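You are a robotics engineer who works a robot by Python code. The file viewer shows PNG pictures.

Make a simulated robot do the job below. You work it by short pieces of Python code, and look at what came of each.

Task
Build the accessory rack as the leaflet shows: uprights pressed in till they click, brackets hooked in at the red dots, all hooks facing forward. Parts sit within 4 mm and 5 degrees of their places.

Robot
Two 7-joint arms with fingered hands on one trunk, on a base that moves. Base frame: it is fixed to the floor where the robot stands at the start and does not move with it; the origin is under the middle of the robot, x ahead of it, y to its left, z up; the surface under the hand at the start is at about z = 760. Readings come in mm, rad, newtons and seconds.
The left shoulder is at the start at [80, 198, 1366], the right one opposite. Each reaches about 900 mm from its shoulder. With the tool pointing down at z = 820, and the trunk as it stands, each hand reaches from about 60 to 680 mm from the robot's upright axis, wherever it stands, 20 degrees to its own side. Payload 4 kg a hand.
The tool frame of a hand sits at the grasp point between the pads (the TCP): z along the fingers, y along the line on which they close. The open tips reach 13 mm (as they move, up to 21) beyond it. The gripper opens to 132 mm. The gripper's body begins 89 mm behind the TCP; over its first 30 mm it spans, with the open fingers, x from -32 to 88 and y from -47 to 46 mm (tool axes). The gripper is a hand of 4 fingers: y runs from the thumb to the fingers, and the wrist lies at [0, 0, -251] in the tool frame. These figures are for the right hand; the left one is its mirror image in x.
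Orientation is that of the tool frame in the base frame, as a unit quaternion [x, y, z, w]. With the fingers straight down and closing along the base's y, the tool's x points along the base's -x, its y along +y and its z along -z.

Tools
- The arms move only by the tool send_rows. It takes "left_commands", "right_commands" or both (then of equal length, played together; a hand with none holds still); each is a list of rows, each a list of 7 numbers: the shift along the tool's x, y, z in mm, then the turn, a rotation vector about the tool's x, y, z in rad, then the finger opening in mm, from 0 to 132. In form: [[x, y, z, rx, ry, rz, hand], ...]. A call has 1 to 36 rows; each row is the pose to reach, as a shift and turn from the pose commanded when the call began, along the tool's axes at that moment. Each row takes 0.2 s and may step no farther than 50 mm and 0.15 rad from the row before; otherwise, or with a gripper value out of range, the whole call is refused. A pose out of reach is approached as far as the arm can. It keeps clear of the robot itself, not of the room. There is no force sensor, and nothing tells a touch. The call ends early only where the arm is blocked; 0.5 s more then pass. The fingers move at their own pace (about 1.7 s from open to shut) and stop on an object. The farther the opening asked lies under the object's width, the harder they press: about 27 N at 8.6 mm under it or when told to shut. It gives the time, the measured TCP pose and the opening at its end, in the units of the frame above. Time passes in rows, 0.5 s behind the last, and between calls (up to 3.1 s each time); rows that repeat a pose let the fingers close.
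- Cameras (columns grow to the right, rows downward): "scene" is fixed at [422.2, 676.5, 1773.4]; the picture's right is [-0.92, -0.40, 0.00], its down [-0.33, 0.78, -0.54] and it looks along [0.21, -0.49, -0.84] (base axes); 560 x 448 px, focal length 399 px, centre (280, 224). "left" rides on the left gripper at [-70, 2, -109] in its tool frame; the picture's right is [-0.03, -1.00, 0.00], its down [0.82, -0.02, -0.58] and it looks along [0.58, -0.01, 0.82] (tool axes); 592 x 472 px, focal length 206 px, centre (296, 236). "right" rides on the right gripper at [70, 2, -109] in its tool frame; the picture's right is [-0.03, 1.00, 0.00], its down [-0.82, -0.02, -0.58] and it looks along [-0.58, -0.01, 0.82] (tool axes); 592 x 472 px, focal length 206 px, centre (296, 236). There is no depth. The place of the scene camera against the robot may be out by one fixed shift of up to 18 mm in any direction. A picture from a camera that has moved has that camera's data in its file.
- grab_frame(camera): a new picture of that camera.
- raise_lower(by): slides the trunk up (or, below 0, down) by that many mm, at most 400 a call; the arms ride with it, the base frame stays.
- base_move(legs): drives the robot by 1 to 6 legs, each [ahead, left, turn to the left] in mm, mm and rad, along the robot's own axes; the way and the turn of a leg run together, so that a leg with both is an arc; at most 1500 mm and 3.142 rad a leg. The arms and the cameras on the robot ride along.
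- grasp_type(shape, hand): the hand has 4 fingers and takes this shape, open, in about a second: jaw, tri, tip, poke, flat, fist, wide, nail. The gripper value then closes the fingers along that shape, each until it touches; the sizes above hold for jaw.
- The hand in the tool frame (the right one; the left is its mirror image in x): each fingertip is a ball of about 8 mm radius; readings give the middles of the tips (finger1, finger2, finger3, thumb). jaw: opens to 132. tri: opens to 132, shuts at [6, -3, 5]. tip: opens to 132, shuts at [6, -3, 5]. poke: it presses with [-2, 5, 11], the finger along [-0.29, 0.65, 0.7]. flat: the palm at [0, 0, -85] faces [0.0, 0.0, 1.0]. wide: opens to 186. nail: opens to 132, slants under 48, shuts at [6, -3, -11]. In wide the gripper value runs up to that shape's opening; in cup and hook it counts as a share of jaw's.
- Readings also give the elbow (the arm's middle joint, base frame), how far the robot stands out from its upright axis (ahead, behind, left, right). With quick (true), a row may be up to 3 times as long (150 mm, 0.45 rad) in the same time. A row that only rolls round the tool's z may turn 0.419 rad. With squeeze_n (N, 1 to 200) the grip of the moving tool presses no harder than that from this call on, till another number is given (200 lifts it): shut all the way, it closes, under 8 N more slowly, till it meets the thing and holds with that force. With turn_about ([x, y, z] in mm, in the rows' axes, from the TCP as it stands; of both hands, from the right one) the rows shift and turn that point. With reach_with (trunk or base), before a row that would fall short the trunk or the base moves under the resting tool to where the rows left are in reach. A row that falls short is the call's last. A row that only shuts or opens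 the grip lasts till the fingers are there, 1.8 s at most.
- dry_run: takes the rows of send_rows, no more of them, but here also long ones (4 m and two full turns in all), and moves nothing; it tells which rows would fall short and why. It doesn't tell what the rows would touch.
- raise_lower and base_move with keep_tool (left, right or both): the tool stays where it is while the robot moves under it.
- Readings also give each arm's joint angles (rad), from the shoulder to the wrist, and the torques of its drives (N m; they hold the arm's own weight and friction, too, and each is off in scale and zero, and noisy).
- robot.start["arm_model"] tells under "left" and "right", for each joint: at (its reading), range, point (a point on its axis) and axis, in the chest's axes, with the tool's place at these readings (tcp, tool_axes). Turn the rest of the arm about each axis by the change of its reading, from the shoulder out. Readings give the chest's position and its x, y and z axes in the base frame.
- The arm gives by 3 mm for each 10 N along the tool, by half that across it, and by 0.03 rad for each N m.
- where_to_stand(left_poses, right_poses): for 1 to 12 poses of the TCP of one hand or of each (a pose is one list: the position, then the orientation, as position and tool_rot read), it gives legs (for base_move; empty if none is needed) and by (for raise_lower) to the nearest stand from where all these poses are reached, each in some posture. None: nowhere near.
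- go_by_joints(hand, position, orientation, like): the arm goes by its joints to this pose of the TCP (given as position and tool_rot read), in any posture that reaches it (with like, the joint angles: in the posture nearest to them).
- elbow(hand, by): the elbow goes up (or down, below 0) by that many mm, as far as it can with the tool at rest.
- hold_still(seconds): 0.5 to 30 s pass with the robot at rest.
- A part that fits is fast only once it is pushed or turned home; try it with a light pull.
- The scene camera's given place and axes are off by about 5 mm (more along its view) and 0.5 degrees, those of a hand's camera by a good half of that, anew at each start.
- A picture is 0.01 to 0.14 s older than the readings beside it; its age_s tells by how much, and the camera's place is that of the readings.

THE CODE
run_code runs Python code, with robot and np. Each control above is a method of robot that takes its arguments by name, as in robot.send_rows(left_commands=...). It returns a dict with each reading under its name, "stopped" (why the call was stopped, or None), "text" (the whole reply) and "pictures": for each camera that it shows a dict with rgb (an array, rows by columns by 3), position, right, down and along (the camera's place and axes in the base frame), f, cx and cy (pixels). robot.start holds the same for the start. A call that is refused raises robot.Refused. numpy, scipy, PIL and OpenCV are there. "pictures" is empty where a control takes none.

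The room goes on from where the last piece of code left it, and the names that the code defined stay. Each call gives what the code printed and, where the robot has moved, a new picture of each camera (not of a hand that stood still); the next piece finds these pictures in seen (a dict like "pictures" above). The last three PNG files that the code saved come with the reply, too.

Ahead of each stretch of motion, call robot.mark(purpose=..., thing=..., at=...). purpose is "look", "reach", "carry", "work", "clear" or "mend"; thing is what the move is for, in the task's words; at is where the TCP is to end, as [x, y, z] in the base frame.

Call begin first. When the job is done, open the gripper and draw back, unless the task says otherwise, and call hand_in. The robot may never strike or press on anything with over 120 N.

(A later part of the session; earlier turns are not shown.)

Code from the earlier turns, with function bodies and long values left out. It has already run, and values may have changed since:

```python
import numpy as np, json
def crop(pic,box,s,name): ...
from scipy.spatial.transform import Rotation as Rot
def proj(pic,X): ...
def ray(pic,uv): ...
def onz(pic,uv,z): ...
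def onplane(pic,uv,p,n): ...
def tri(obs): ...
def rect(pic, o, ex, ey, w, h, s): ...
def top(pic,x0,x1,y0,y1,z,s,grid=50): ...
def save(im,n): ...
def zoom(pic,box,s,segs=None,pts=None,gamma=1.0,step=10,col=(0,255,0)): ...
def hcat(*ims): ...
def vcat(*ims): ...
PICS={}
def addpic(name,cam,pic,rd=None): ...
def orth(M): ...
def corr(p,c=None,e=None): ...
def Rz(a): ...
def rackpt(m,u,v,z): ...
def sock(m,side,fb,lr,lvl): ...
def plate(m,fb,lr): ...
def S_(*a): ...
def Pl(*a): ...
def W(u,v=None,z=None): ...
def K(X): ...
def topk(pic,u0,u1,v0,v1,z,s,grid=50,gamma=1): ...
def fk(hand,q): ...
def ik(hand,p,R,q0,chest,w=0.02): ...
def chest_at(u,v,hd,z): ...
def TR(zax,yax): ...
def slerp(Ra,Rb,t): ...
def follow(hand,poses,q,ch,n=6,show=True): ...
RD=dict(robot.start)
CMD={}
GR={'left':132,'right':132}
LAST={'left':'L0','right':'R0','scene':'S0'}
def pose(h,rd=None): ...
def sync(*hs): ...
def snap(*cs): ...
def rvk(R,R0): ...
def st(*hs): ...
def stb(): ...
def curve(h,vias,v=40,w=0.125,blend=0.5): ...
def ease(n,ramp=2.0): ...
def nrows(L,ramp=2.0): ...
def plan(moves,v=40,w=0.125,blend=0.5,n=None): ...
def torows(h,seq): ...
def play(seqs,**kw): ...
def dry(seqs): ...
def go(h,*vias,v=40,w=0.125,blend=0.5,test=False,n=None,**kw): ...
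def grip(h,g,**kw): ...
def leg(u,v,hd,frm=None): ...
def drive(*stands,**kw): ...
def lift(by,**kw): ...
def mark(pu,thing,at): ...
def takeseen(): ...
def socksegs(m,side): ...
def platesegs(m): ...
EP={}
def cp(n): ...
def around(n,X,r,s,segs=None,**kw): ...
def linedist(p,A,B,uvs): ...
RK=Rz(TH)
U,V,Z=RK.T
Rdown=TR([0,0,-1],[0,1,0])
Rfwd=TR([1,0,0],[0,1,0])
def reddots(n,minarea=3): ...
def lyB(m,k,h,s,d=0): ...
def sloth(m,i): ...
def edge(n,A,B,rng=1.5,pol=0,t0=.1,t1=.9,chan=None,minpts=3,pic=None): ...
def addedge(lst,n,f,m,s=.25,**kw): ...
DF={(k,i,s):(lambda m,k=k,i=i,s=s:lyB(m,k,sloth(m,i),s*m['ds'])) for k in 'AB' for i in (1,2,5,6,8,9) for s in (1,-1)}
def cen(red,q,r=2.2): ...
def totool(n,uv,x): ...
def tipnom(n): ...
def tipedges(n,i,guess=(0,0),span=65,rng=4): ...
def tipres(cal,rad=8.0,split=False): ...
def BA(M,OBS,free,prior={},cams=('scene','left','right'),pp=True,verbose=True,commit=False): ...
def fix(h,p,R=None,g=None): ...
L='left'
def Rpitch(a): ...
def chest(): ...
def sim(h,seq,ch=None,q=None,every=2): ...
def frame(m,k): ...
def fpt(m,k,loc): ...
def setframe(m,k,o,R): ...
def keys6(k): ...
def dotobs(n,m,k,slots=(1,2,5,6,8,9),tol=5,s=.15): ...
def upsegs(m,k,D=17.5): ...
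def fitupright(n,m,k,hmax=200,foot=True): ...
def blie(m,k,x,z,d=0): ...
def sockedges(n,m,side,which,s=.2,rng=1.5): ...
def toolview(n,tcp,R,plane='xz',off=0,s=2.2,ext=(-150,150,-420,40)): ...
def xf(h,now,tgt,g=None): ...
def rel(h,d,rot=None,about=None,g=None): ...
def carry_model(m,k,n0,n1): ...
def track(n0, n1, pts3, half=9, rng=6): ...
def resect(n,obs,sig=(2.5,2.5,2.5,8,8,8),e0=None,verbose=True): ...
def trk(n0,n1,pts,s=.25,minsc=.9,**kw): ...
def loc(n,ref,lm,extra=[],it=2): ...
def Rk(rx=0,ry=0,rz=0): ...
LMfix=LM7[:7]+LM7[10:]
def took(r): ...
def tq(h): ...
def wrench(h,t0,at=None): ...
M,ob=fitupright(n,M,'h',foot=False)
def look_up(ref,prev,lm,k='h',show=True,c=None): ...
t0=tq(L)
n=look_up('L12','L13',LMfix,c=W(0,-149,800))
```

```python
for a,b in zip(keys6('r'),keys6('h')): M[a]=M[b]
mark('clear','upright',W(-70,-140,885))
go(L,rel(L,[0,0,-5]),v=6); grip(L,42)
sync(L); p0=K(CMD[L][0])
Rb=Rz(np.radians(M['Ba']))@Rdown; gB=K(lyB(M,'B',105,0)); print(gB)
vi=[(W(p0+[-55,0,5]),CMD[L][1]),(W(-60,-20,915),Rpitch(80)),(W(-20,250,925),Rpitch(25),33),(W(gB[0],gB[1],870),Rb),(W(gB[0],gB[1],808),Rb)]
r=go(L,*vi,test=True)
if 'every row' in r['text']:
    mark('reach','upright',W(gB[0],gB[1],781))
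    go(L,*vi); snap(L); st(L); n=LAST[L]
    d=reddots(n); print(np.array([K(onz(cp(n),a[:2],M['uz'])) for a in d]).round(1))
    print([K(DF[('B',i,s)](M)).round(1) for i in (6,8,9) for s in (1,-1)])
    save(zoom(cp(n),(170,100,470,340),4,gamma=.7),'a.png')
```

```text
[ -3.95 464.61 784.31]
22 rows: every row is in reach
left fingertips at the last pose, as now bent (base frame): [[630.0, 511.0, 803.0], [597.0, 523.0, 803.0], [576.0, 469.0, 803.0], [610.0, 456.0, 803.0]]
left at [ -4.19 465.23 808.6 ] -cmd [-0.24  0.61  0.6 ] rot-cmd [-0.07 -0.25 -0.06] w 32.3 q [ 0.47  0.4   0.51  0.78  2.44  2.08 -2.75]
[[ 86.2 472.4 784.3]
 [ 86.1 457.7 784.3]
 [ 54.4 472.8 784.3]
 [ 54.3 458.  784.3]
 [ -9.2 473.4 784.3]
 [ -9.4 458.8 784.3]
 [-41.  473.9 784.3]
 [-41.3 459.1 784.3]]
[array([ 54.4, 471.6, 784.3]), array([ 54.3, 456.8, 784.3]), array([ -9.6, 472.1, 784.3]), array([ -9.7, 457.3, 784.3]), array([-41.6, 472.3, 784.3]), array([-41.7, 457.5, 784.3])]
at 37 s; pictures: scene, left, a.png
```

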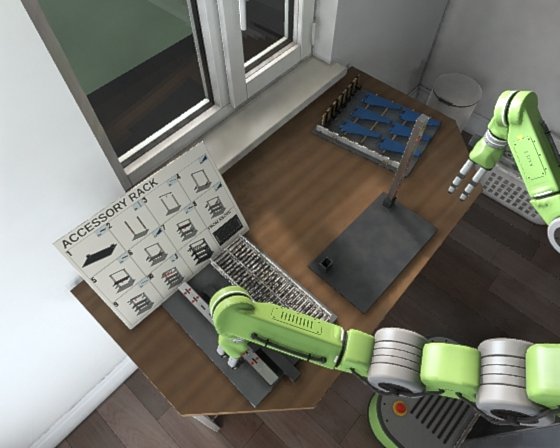

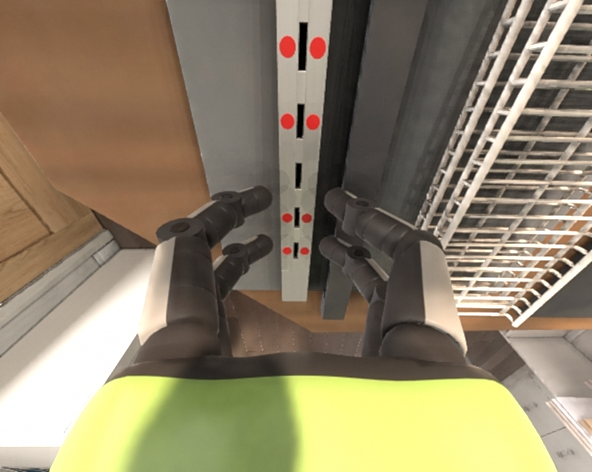

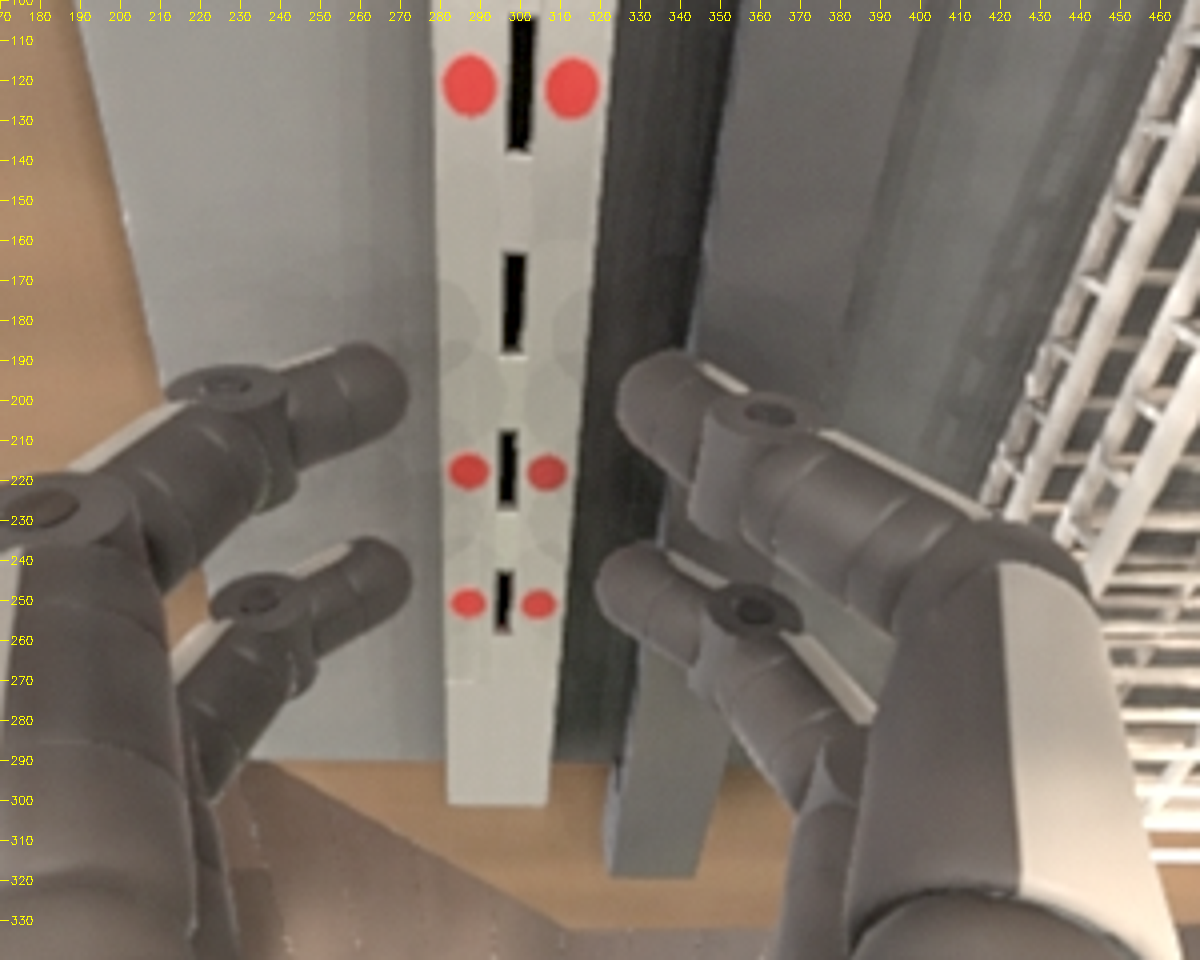

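```python
snap('scene'); print(LAST)
save(hcat(*[topk(cp(n),-200,280,200,560,785,1.3,gamma=.7) for n in ['S0','S3','S4',LAST['scene']]]),'a.png')
save(hcat(*[topk(cp(n),-200,120,200,560,785,1.3,gamma=.7) for n in ['L3','L4','L6',LAST[L]]]),'b.png')
```

```text
{'left': 'L15', 'right': 'R3', 'scene': 'S5'}
at 37 s; pictures: a.png, b.png
```

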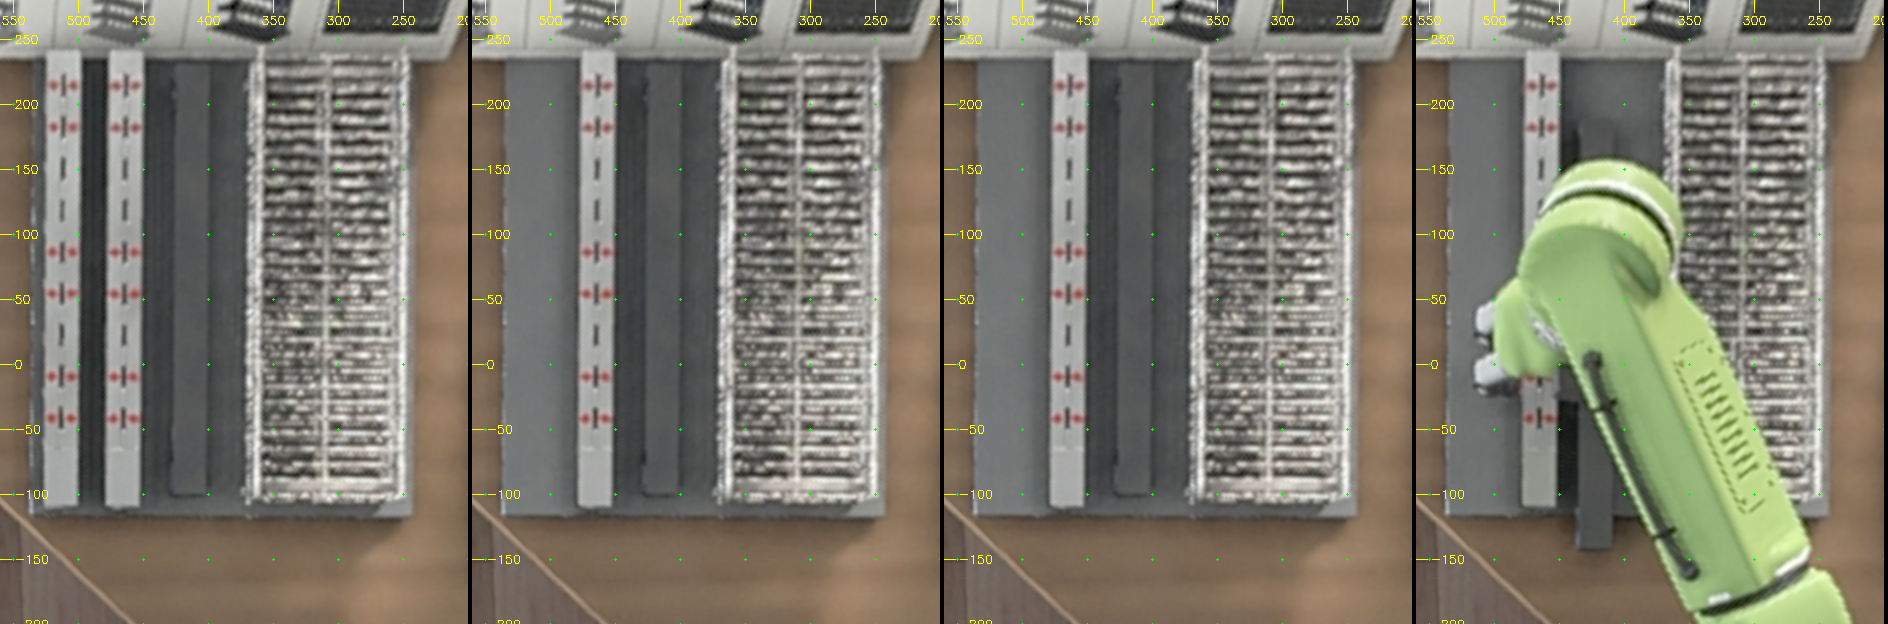

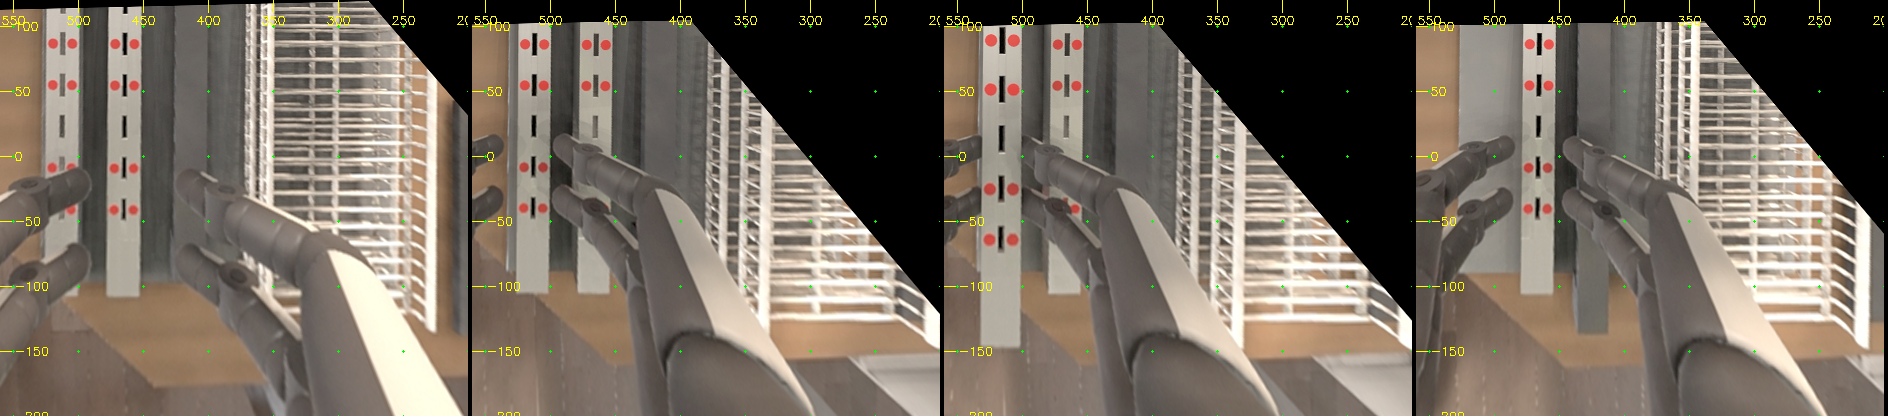

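```python
save(hcat(around('S5',W(-125,422,778),(20,20),18,gamma=.6),zoom(cp('L15'),(305,270,365,330),12,gamma=.8)),'a.png')
save(hcat(around('S0',W(-85,414,778),(20,20),18,gamma=.5),around('S0',W(215,414,778),(20,20),18,gamma=.5)),'b.png')
```

```text
at 37 s; pictures: a.png, b.png
```

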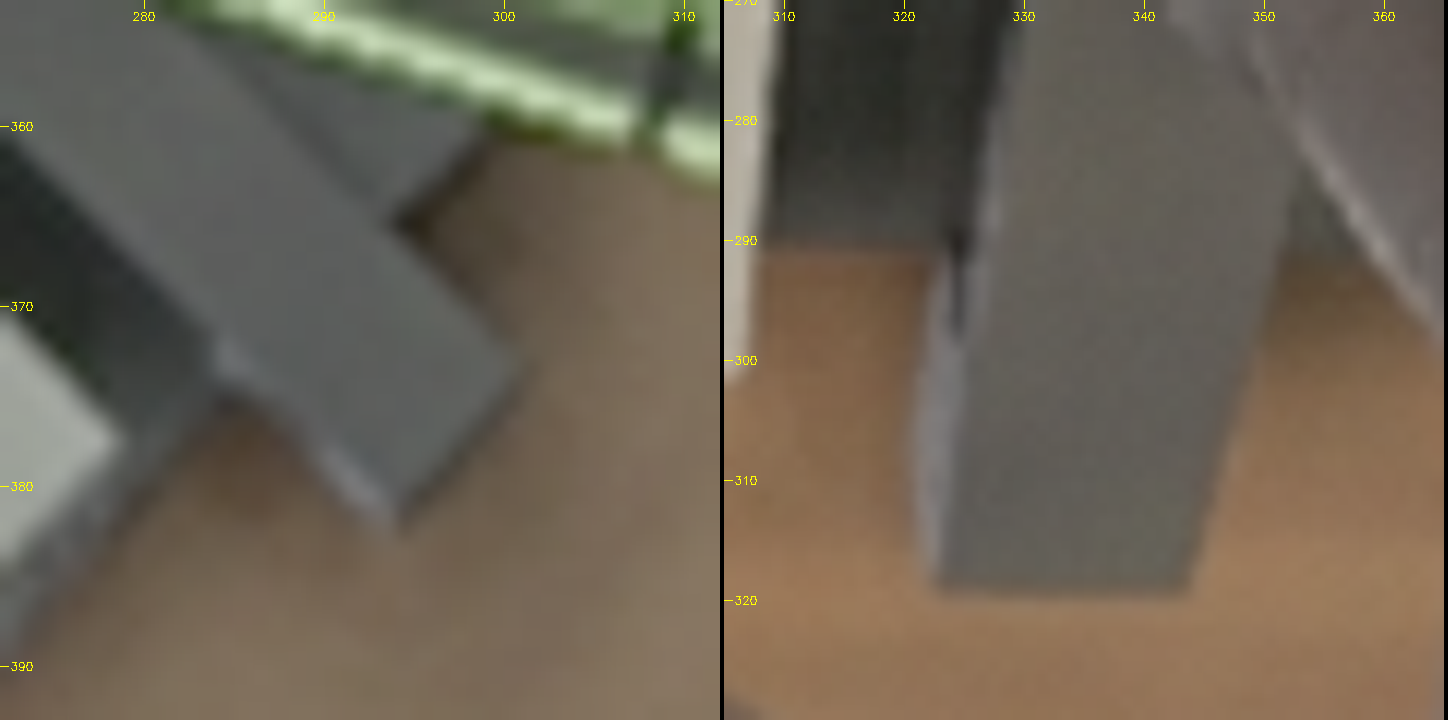

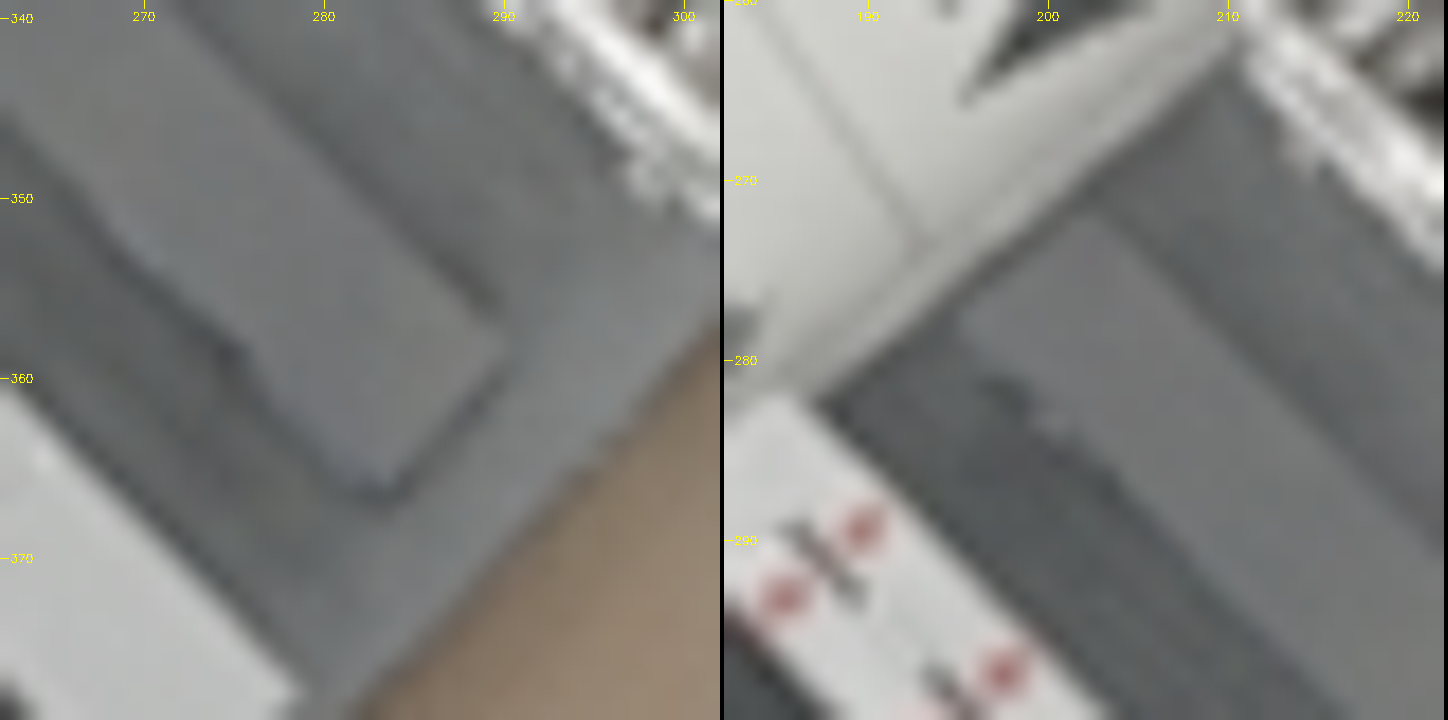

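```python
def lyobs(n,k):
    d=reddots(n); ob=[]
    for key,f in DF.items():
        if key[0]!=k: continue
        q=proj(cp(n),f(M)); j=np.linalg.norm(d[:,:2]-q,axis=1).argmin()
        if np.linalg.norm(d[j,:2]-q)<5: ob.append((n,f,d[j,:2],.2))
    return ob
resect('L15',lyobs('L15','B'),sig=(1,1,1,3,3,3))
for a,b in [((294.3,380.7),(322.7,319.5)),((301,373.5),(343.7,319.8))]:
    X,e=tri([(cp('S5'),a),(cp('L15'),b)]); print(K(X),e)
for z in (775,778,781): print(z,[K(onz(cp('L15'),uv,z))[:2] for uv in [(322.7,319.5),(343.7,319.8),(329.3,271),(352.5,285),(353.5,120),(345,180),(396,120)]])
for z in (778,): print([K(onz(cp('S0'),uv,z))[:2] for uv in [(283.3,365.7),(290.5,358.3),(195,277),(202.7,271.3)]])
save(hcat(zoom(cp('L15'),(320,0,440,200),6,gamma=.7),topk(cp('L15'),-160,110,380,490,778,4,grid=10,gamma=.7)),'a.png')
```

```text
L15 shift [ 0.13 -1.02  0.65] rot [-1.11  0.42  3.47] sd [0.32 0.37 0.2  2.68 2.27 0.89] rms 0.25 n 8
[-140.92  432.56  783.11] [array([-0.1,  0.1]), array([0.2, 0. ])]
[-141.33  409.21  782.83] [array([ 0.1, -0.1]), array([-0.2, -0. ])]
775 [array([-153.25,  430.78]), array([-153.33,  405.67]), array([-73.45, 431.82]), array([-92.74, 405.82]), array([ 54.91, 431.26]), array([ 17.09, 430.62]), array([ 55.43, 405.11])]
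778 [array([-148.67,  431.52]), array([-148.75,  406.93]), array([-70.53, 432.55]), array([-89.42, 407.08]), array([ 55.18, 432.  ]), array([ 18.14, 431.37]), array([ 55.68, 406.38])]
781 [array([-144.09,  432.27]), array([-144.17,  408.2 ]), array([-67.6 , 433.27]), array([-86.1 , 408.34]), array([ 55.45, 432.73]), array([ 19.19, 432.12]), array([ 55.94, 407.66])]
[array([-98.11, 424.68]), array([-98.78, 400.02]), array([235.16, 421.83]), array([233.13, 396.29])]
at 37 s; pictures: a.png
```

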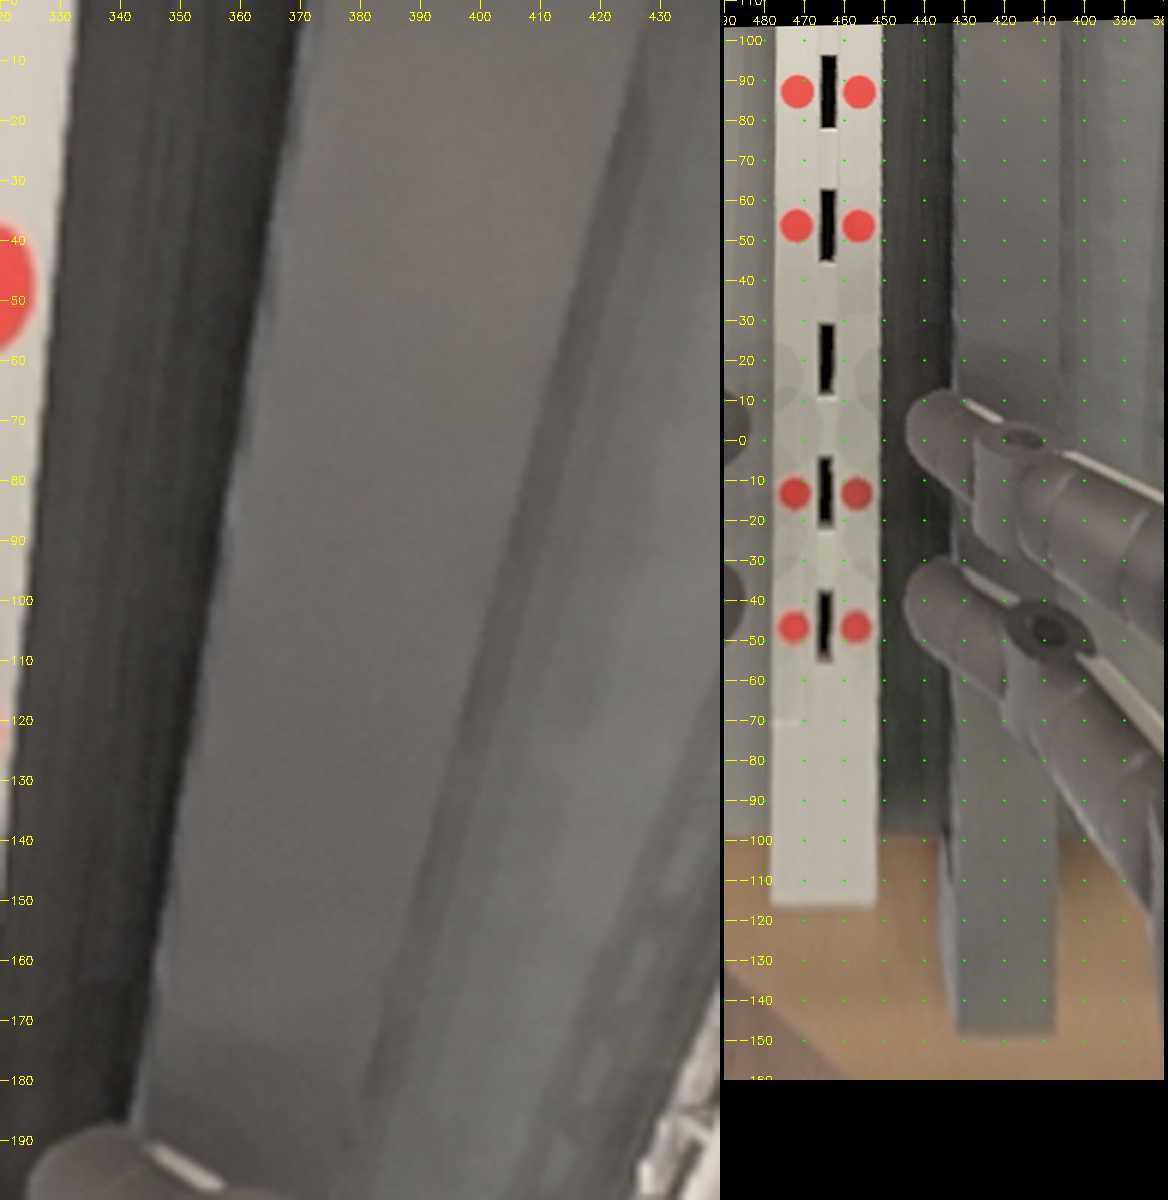

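```python
def true(h,n=None):
    n=n or LAST[h]; p=PICS[n]; e=EP.get(n,np.zeros(6)); c=corr(p); dR=Rot.from_rotvec(e[3:]/1000).as_matrix()
    return c['position']+e[:3]+dR@(p['tcp']-c['position']), dR@p['R']
def aim(h,p,R=None,g=None,n=None):
    pm,Rm=true(h,n); pc,Rc=CMD[h]
    return (pc+(np.array(p)-pm), Rc if R is None else R@Rm.T@Rc, g)
print(K(true(L)[0]))
Ry=lambda a:Rz(np.radians(a))@Rdown
go(L,aim(L,W(-4,467.5,800),Ry(-.4)),aim(L,W(-4,467.5,792.3),Ry(-.4)),aim(L,W(-3.5,475.5,791.5),Ry(-2.6)),aim(L,W(-3.5,479.5,781.5),Ry(-3.8)),v=4,blend=.25)
st(L); grip(L,0); snap(L); st(L); print(RD['left_fingertips'])
n=LAST['left']; d=reddots(n); print(np.array([K(onz(cp(n),a[:2],M['uz'])) for a in d]).round(1))
save(zoom(cp(n),(170,100,430,340),4,gamma=.8),'a.png')
```

```text
[ -4.1  463.84 809.28]
left at [ -3.1 481.8 783. ] -cmd [0.25 1.53 2.78] rot-cmd [0.05 0.05 0.19] w 32.7 q [ 0.49  0.48  0.41  0.71  2.5   1.95 -2.76]
left at [ -4.72 481.85 782.7 ] -cmd [-1.37  1.58  2.48] rot-cmd [ 0.06 -0.07  0.19] w 25.1 q [ 0.49  0.48  0.41  0.71  2.5   1.95 -2.76]
[[-18.3, 17.7, 4.8], [18.6, 17.7, 5.4], [18.1, -24.9, 5.6], [-19.0, -22.1, 6.2]]
[[ 88.4 485.  784.3]
 [ 87.8 470.3 784.3]
 [ 56.8 486.3 784.3]
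 [ 56.2 471.7 784.3]
 [ -6.2 489.1 784.3]
 [ -7.  474.5 784.3]
 [-37.8 490.5 784.3]
 [-38.5 475.9 784.3]]
at 40 s; pictures: scene, left, a.png
```

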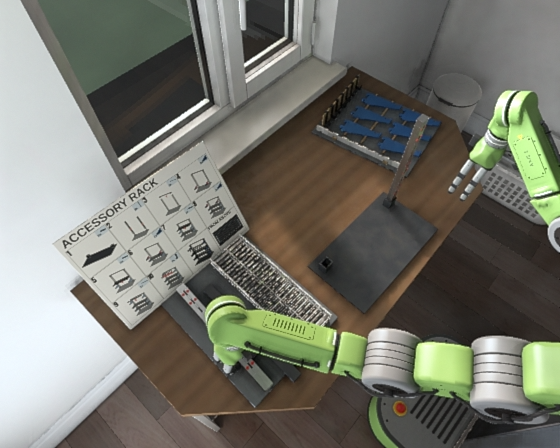

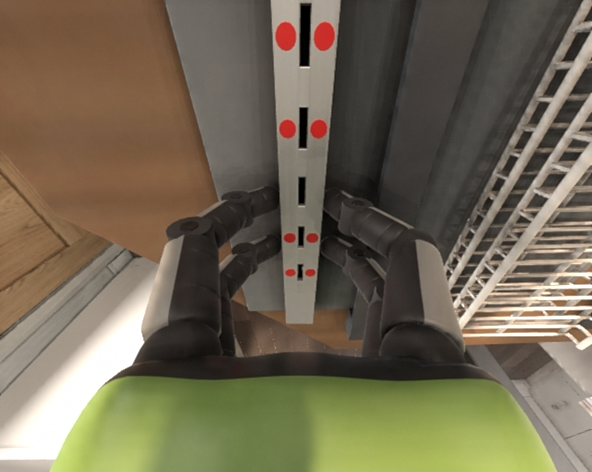

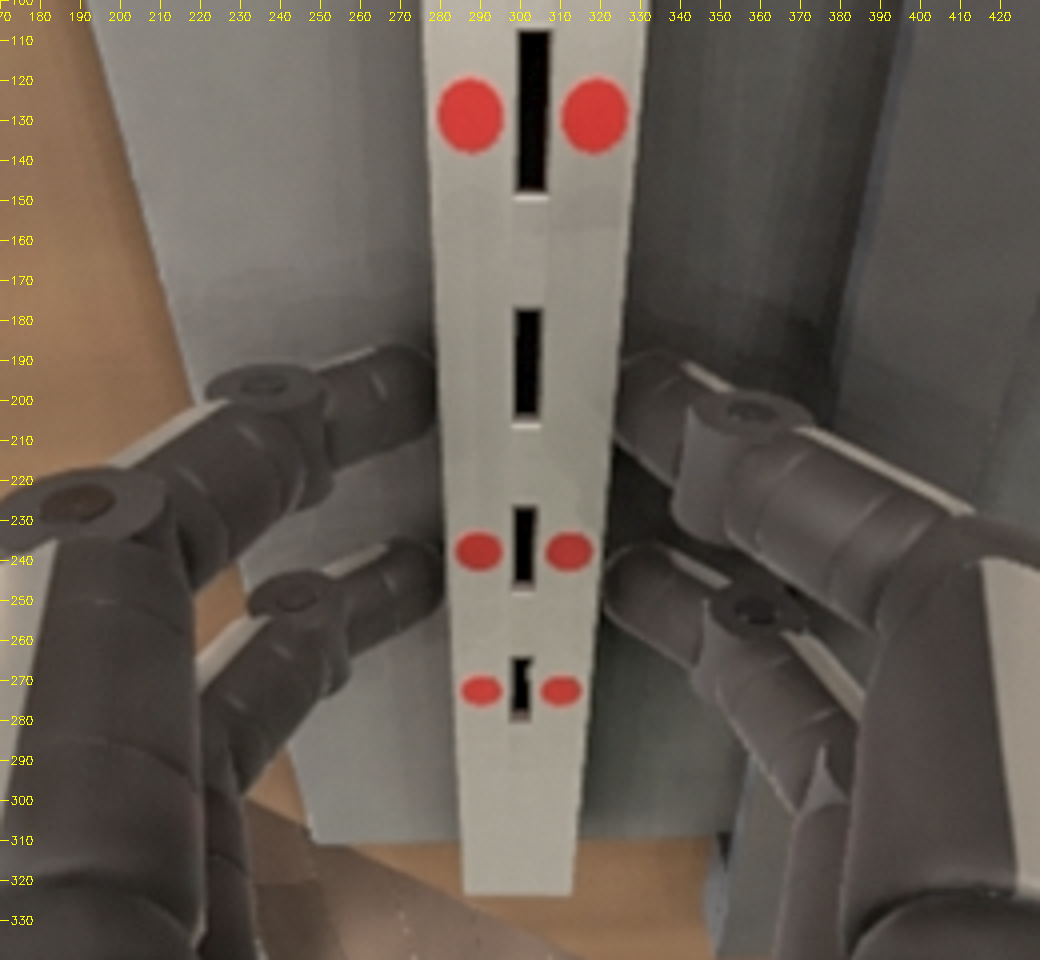

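```python
n=LAST[L]; EP[n]=np.zeros(6)
setframe(M,'h',W(-108,486,784),RK@np.array([[0,0,1],[0,1,0],[-1,0,0.]]))
o,R=frame(M,'h'); R=Rz(np.radians(-2.6))@R; setframe(M,'h',o,R)
M,ob=fitupright(n,M,'h'); o,R=frame(M,'h'); pm,Rm=true(L)
INH=(Rm.T@(o-pm),Rm.T@R); print(INH)
def tcp_for(o,R,inh=None):
    inh=inh or INH; Rt=R@inh[1].T; return o-Rt@inh[0],Rt
INH=(INH[0],Rot.from_rotvec([0,0,Rot.from_matrix(INH[1]@(Rfwd.T@RK).T).as_rotvec()[2]]).as_matrix()@Rfwd.T@RK); print(INH)
Rt=Rk(4,-5,0); pt,Rh=tcp_for(W(-5.8,140.5,810)+Rt@[0,12.5,0],Rt); print(K(pt))
p0=K(CMD[L][0])
vi=[(W(p0+[0,2,25]),CMD[L][1]),(W(-5,450,870),Rpitch(2)),(W(0,250,930),Rpitch(22)),(W(0,150,950),Rpitch(65)),(pt+Z*25,Rh),(pt,Rh)]
r=go(L,*vi,test=True); sim(L,plan({L:vi})[L])
```

```text
hx=-106.81(0.03) hy=486.16(0.09) hz=782.68(0.18) hrx=1.66(0.44) hry=89.83(0.09) hrz=-2.28(0.44)
rms {'L16': 0.53}
(array([102.15,  -2.38,   0.3 ]), array([[-0.01,  0.02, -1.  ],
       [-0.01,  1.  ,  0.02],
       [ 1.  ,  0.01, -0.01]]))
(array([102.15,  -2.38,   0.3 ]), array([[ 0.  ,  0.02, -1.  ],
       [-0.  ,  1.  ,  0.02],
       [ 1.  ,  0.  ,  0.  ]]))
[-15.03 146.01 912.4 ]
21 rows: every row is in reach
left fingertips at the last pose, as now bent (base frame): [[493.0, 208.0, 932.0], [497.0, 210.0, 896.0], [483.0, 170.0, 892.0], [481.0, 170.0, 928.0]]
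1 [ -3. 481. 796.] [ 0.49  0.47  0.44  0.71  2.48  1.99 -2.78] err 0.0 0.000
3 [ -5. 453. 857.] [ 0.45  0.31  0.67  0.84  2.35  2.24 -2.83] err 0.0 0.000
5 [ -3. 386. 889.] [ 0.35  0.09  0.82  1.07  2.33  2.33 -2.76] err 0.0 0.000
7 [ -2. 313. 911.] [ 0.21 -0.07  0.85  1.31  2.36  2.3  -2.59] err 0.0 0.000
9 [ -0. 254. 927.] [ 0.07 -0.19  0.81  1.55  2.44  2.13 -2.36] err 0.0 0.000
11 [ -0. 212. 938.] [-0.05 -0.3   0.71  1.76  2.54  1.82 -2.1 ] err 0.0 0.000
13 [ -0. 180. 944.] [-0.18 -0.4   0.58  1.91  2.59  1.4  -1.8 ] err 0.0 0.000
15 [ -2. 157. 947.] [-0.29 -0.45  0.43  1.96  2.51  0.97 -1.47] err 0.0 0.000
17 [ -8. 148. 944.] [-0.35 -0.44  0.24  1.95  2.19  0.58 -0.97] err 0.0 0.000
19 [-14. 146. 937.] [-0.37 -0.32 -0.03  1.9   1.24  0.44  0.01] err 0.0 0.000
21 [-15. 146. 912.] [-0.37 -0.27 -0.09  1.83  0.97  0.48  0.27] err 0.0 0.000
at 40 s; pictures: scene
```

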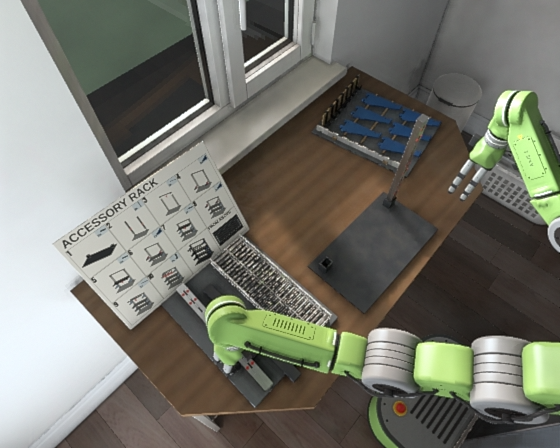

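```python
mark('carry','upright',W(-2,152,870))
go(L,*vi); snap(L); st(L); n=LAST[L]; EP[n]=np.zeros(6); carry_model(M,'h','L16',n)
M,ob=fitupright(n,M,'h')
save(hcat(around(n,W(0,150,800),(30,35),12,upsegs(M,'h')+socksegs(M,1)+platesegs(M),gamma=.7),around(n,W(0,150,800),(30,35),12,gamma=.7)),'a.png')
save(zoom(cp(n),(0,50,290,330),5),'b.png')
```

```text
left at [-14.27 146.69 911.9 ] -cmd [ 0.76  0.68 -0.5 ] rot-cmd [0.2  0.09 0.58] w 0.2 q [-0.36 -0.26 -0.12  1.84  0.98  0.48  0.26]
Traceback (most recent call last):
  File "code45", line 4, in <module>
    M,ob=fitupright(n,M,'h')
         ~~~~~~~~~~^^^^^^^^^
  File "code24", line 23, in fitupright
    ob=dotobs(n,m,k,tol=9); m,_=BA(m,ob,keys6(k),cams=(),pp=None,verbose=False)
  File "code24", line 14, in dotobs
    q=proj(cp(n),f(m)); j=np.linalg.norm(d[:,:2]-q,axis=1).argmin()
                                         ~^^^^^^
IndexError: too many indices for array: array is 1-dimensional, but 2 were indexed
at 46 s; pictures: scene, left
```

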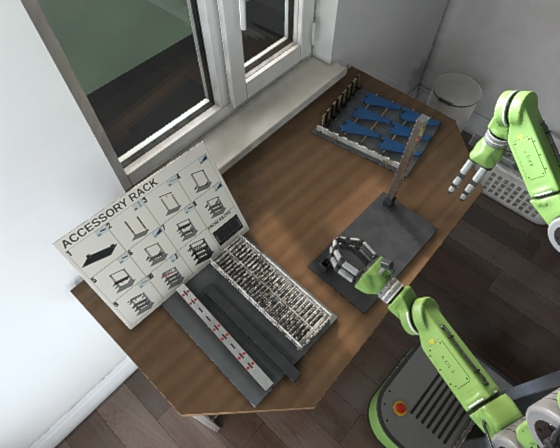

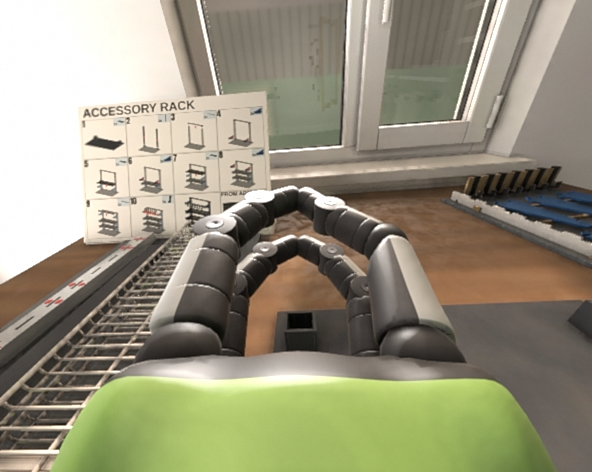

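```python
snap('scene'); n=LAST['scene']
save(topk(cp(n),-200,280,200,560,784,2,gamma=.7),'a.png')
save(zoom(cp('L17'),(70,85,280,250),7),'b.png')
im=PICS[n]['rgb'].astype(float); red=im[...,0]-(im[...,1]+im[...,2])/2
M.update(Bu=-107,Bv=486,Ba=-2.5)
for it in range(2):
    ob=[(n,f,cen(red,proj(cp(n),f(M))),.25) for key,f in DF.items() if key[0]=='B']
    M,rs=BA(M,ob,['Bu','Bv','Ba'],cams=(),pp=None)
```

```text
Bu=-109.20(0.19) Bv=482.86(0.39) Ba=-2.32(0.11)
rms {'S6': 0.34}
Bu=-109.20(0.19) Bv=482.84(0.39) Ba=-2.32(0.11)
rms {'S6': 0.34}
at 46 s; pictures: a.png, b.png
```

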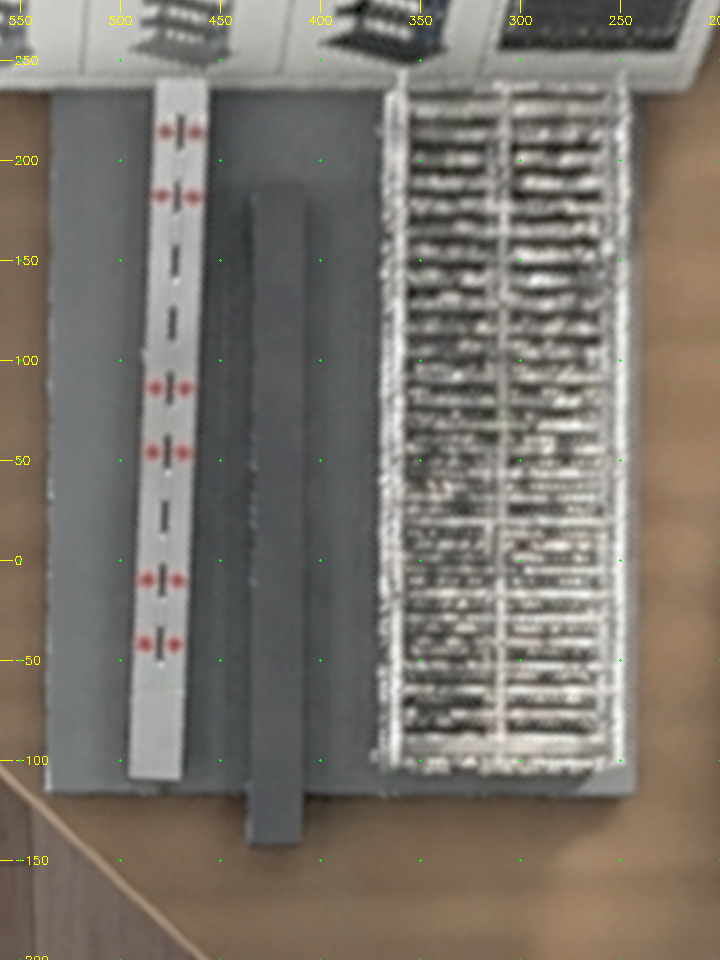

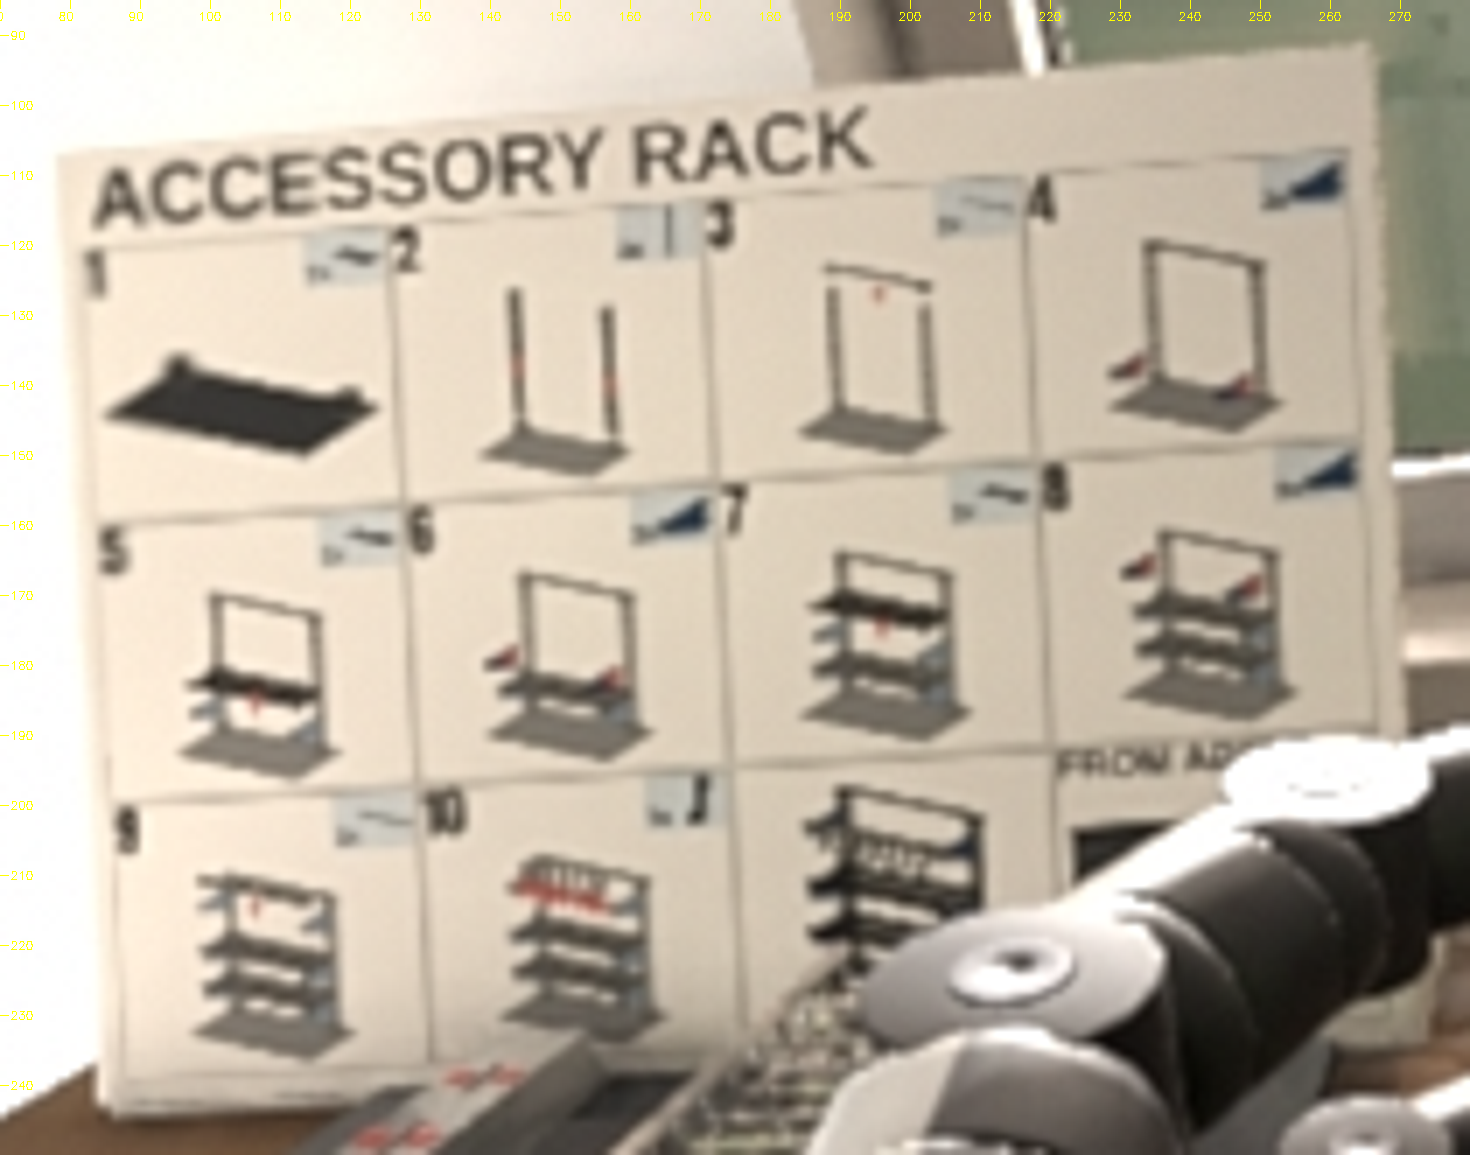

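```python
sync(L); gB=K(lyB(M,'B',108,0)); Rb=Ry(M['Ba']); print(gB)
vi=[(W(-5,150,945),Rpitch(70),33),(W(0,250,930),Rpitch(22)),(W(gB[0],gB[1],870),Rb),(W(gB[0],gB[1],803),Rb)]
mark('mend','upright',W(gB[0],gB[1],781))
go(L,*vi); snap(L); st(L); n=LAST[L]
resect(n,lyobs(n,'B'),sig=(1.5,1.5,1.5,3,3,3)); print(K(true(L)[0]),rvk(true(L)[1],Rb))
go(L,aim(L,W(gB[0],gB[1],779.3),Rb),v=6); st(L)
def hold(h,k=3,**kw): return play({h:[(*CMD[h],GR[h])]*k},**kw)
def shut(h,k=3,g=0,**kw): return play({h:[(*CMD[h],g)]*(k+1)},**kw)
shut(L); print(RD['left_fingertips']); snap(L); st(L); print(RD['left_fingertips'])
go(L,rel(L,[0,0,22]),v=7); snap(L); st(L); print(RD['left_fingertips'])
```

```text
[ -1.29 478.47 784.31]
left at [ -0.07 477.27 802.8 ] -cmd [ 1.22 -1.2  -0.2 ] rot-cmd [-0.21 -0.15 -0.49] w 31.8 q [ 0.49  0.47  0.44  0.75  2.47  2.03 -2.78]
L18 shift [ 0.38 -0.83  0.56] rot [-0.4   0.91  1.79] sd [0.31 0.37 0.22 2.78 2.33 0.88] rms 0.28 n 8
[  0.21 476.26 803.43] [-0.23 -0.1  -0.39]
left at [  0.3  481.23 781.9 ] -cmd [3.09 0.55 3.03] rot-cmd [-0.1  -0.19 -0.3 ] w 32.9 q [ 0.49  0.5   0.37  0.72  2.51  1.94 -2.73]
[[-18.3, 15.7, 3.8], [18.8, 16.5, 4.3], [18.2, -19.6, 4.0], [-19.1, -18.9, 3.9]]
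left at [ -0.56 481.24 782.  ] -cmd [2.23 0.56 3.13] rot-cmd [-0.25  0.02 -0.18] w 24.7 q [ 0.49  0.51  0.37  0.72  2.51  1.94 -2.73]
[[-18.3, 15.7, 3.8], [18.8, 16.5, 4.3], [18.2, -19.6, 4.0], [-19.1, -18.9, 3.9]]
left at [ -1.61 480.32 799.9 ] -cmd [ 1.18 -0.36 -0.97] rot-cmd [-0.17  0.26 -0.29] w 24.7 q [ 0.49  0.48  0.43  0.74  2.46  2.03 -2.77]
[[-18.3, 15.7, 3.8], [18.8, 16.5, 4.3], [18.2, -19.6, 4.0], [-19.1, -18.9, 3.9]]
at 56 s; pictures: scene, left
```

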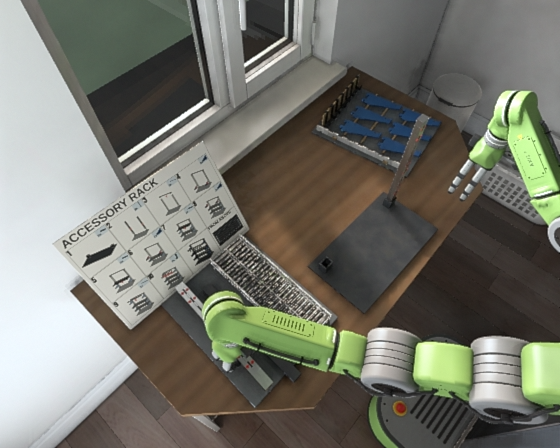

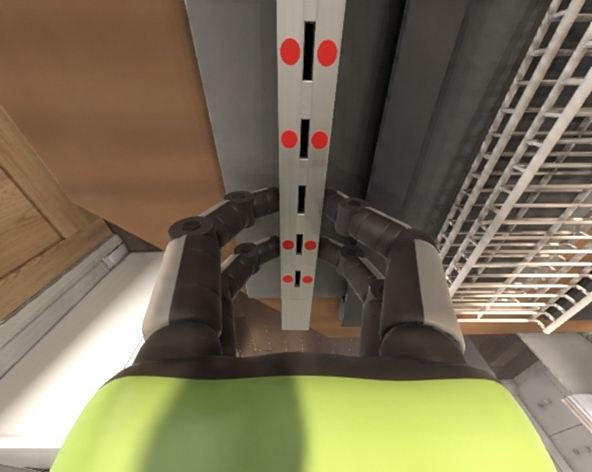

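```python
for n in ['L19','L20']:
    EP[n]=np.zeros(6); pm,Rm=true(L,n)
    setframe(M,'h',pm+Rm@[110,-1.5,-1],Rm@Rfwd.T@RK)
    M,ob=fitupright(n,M,'h'); o,R=frame(M,'h'); print(Rm.T@(o-pm),np.degrees(Rot.from_matrix(Rm.T@R@(Rfwd.T@RK).T).as_rotvec()))
for n in ['L5','L6','L7']:
    e=EP.get(n); EP[n]=np.zeros(6); pm,Rm=true(L,n); m=dict(M)
    setframe(m,'h',pm+Rm@[105,-1.5,-1],Rm@Rfwd.T@RK)
    m,ob=fitupright(n,m,'h'); o,R=frame(m,'h'); print(n,Rm.T@(o-pm),np.degrees(Rot.from_matrix(Rm.T@R@(Rfwd.T@RK).T).as_rotvec()))
    if e is not None: EP[n]=e
```

```text
hx=-108.29(0.03) hy=483.79(0.09) hz=782.47(0.18) hrx=1.80(0.44) hry=89.81(0.10) hrz=-2.16(0.44)
rms {'L19': 0.56}
[107.76  -1.42  -0.26] [ 0.21 -0.29  0.41]
hx=-109.99(0.03) hy=484.49(0.08) hz=805.14(0.18) hrx=2.08(0.46) hry=91.20(0.10) hrz=-1.88(0.45)
rms {'L20': 0.44}
[108.5   -0.04  -4.56] [-0.06  0.85  0.29]
hx=-107.64(0.03) hy=519.70(0.09) hz=783.57(0.18) hrx=0.83(0.44) hry=89.92(0.09) hrz=-1.22(0.44)
rms {'L5': 0.59}
L5 [103.65   0.1   -0.46] [-0.25  0.37  0.94]
hx=-109.39(0.03) hy=517.85(0.08) hz=808.03(0.18) hrx=-0.00(0.44) hry=90.93(0.09) hrz=-0.71(0.43)
rms {'L6': 0.37}
L6 [105.19  -3.19  -3.28] [0.21 0.86 0.09]
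hx=-2.93(0.18) hy=-151.05(0.10) hz=814.00(0.03) hrx=0.25(0.04) hry=0.57(0.09) hrz=-0.62(0.57)
rms {'L7': 1.34}
L7 [104.88  -2.04  -2.92] [0.78 0.78 0.05]
at 56 s; pictures: none, as the robot has not moved
```

```python
for n,p in PICS.items():
    if p['cam']!='scene':
        corr(p); print(n,p['R'].T@(p['position']-p['tcp']),np.degrees(Rot.from_matrix(p['R'].T@p['Rc']).as_rotvec()),p['age_s'])
print(reddots('L19').round(1)); print(reddots('L20').round(1))
r=robot.grab_frame(camera='left'); print(r.keys(), r['text'])
```

```text
R0 [  69.4    1.1 -107.8] [-27.37 -28.06  88.31] 0.038
L0 [ -69.18    2.5  -108.54] [-27.3   27.91 -88.39] 0.032
R1 [  67.36    2.83 -109.2 ] [-27.32 -28.02  88.27] 0.052
L1 [ -69.35    0.28 -109.91] [-27.39  27.86 -88.39] 0.046
L2 [ -70.02    1.06 -109.12] [-27.56  27.99 -88.43] 0.035
L3 [ -69.5     1.61 -109.82] [-27.44  27.9  -88.39] 0.054
R2 [  69.75    2.62 -110.36] [-27.41 -28.05  88.33] 0.026
L4 [ -68.45    0.34 -107.34] [-27.16  28.04 -88.37] 0.023
L5 [ -70.92    2.5  -107.58] [-27.56  28.26 -88.23] 0.044
L6 [ -68.67    1.86 -108.7 ] [-27.32  28.01 -88.4 ] 0.029
L7 [ -69.49    2.6  -108.84] [-27.37  28.12 -88.2 ] 0.036
R3 [  70.2     2.06 -108.91] [-27.29 -28.2   88.18] 0.042
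L8 [ -70.35    1.42 -107.88] [-27.21  28.18 -88.2 ] 0.039
L9 [ -70.44   -0.01 -106.41] [-27.48  27.95 -88.3 ] 0.043
L10 [ -69.89   -0.65 -110.39] [-27.2   28.01 -88.25] 0.046
L11 [ -69.21    0.38 -109.51] [-27.41  28.04 -88.27] 0.049
L12 [ -70.16    1.43 -107.59] [-27.38  28.1  -88.29] 0.034
L13 [ -69.92    1.67 -108.54] [-27.35  28.02 -88.41] 0.053
L14 [ -71.4     1.44 -108.76] [-27.47  27.99 -88.27] 0.022
L15 [ -69.15    2.06 -108.11] [-27.39  28.1  -88.25] 0.033
L16 [ -72.23    3.93 -107.79] [-27.28  28.25 -88.17] 0.038
L17 [ -69.59    3.09 -107.86] [-27.03  28.14 -88.33] 0.033
L18 [ -69.38    3.33 -107.92] [-27.3   28.07 -88.39] 0.031
L19 [ -71.22    0.85 -107.04] [-27.38  28.01 -88.3 ] 0.042
L20 [ -70.63    2.48 -108.84] [-27.42  28.22 -88.26] 0.028
[[291.1  51.3 426.2]
 [328.5  52.9 425. ]
 [289.8 139.6 227.8]
 [320.4 140.6 227.3]
 [288.4 244.5  85.5]
 [310.8 245.3  80.5]
 [287.9 278.4  58.3]
 [307.7 278.9  57.4]]
[[290.2  51.4 410.3]
 [327.2  52.9 411.5]
 [289.2 139.  229.3]
 [319.7 140.  225.6]
 [288.1 244.6  85.2]
 [310.5 245.2  85. ]
 [287.8 279.2  59. ]
 [307.5 279.5  59.1]]
dict_keys(['stopped', 'text', 'taken', 'pictures']) taken
at 56 s; pictures: none, as the robot has not moved
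```

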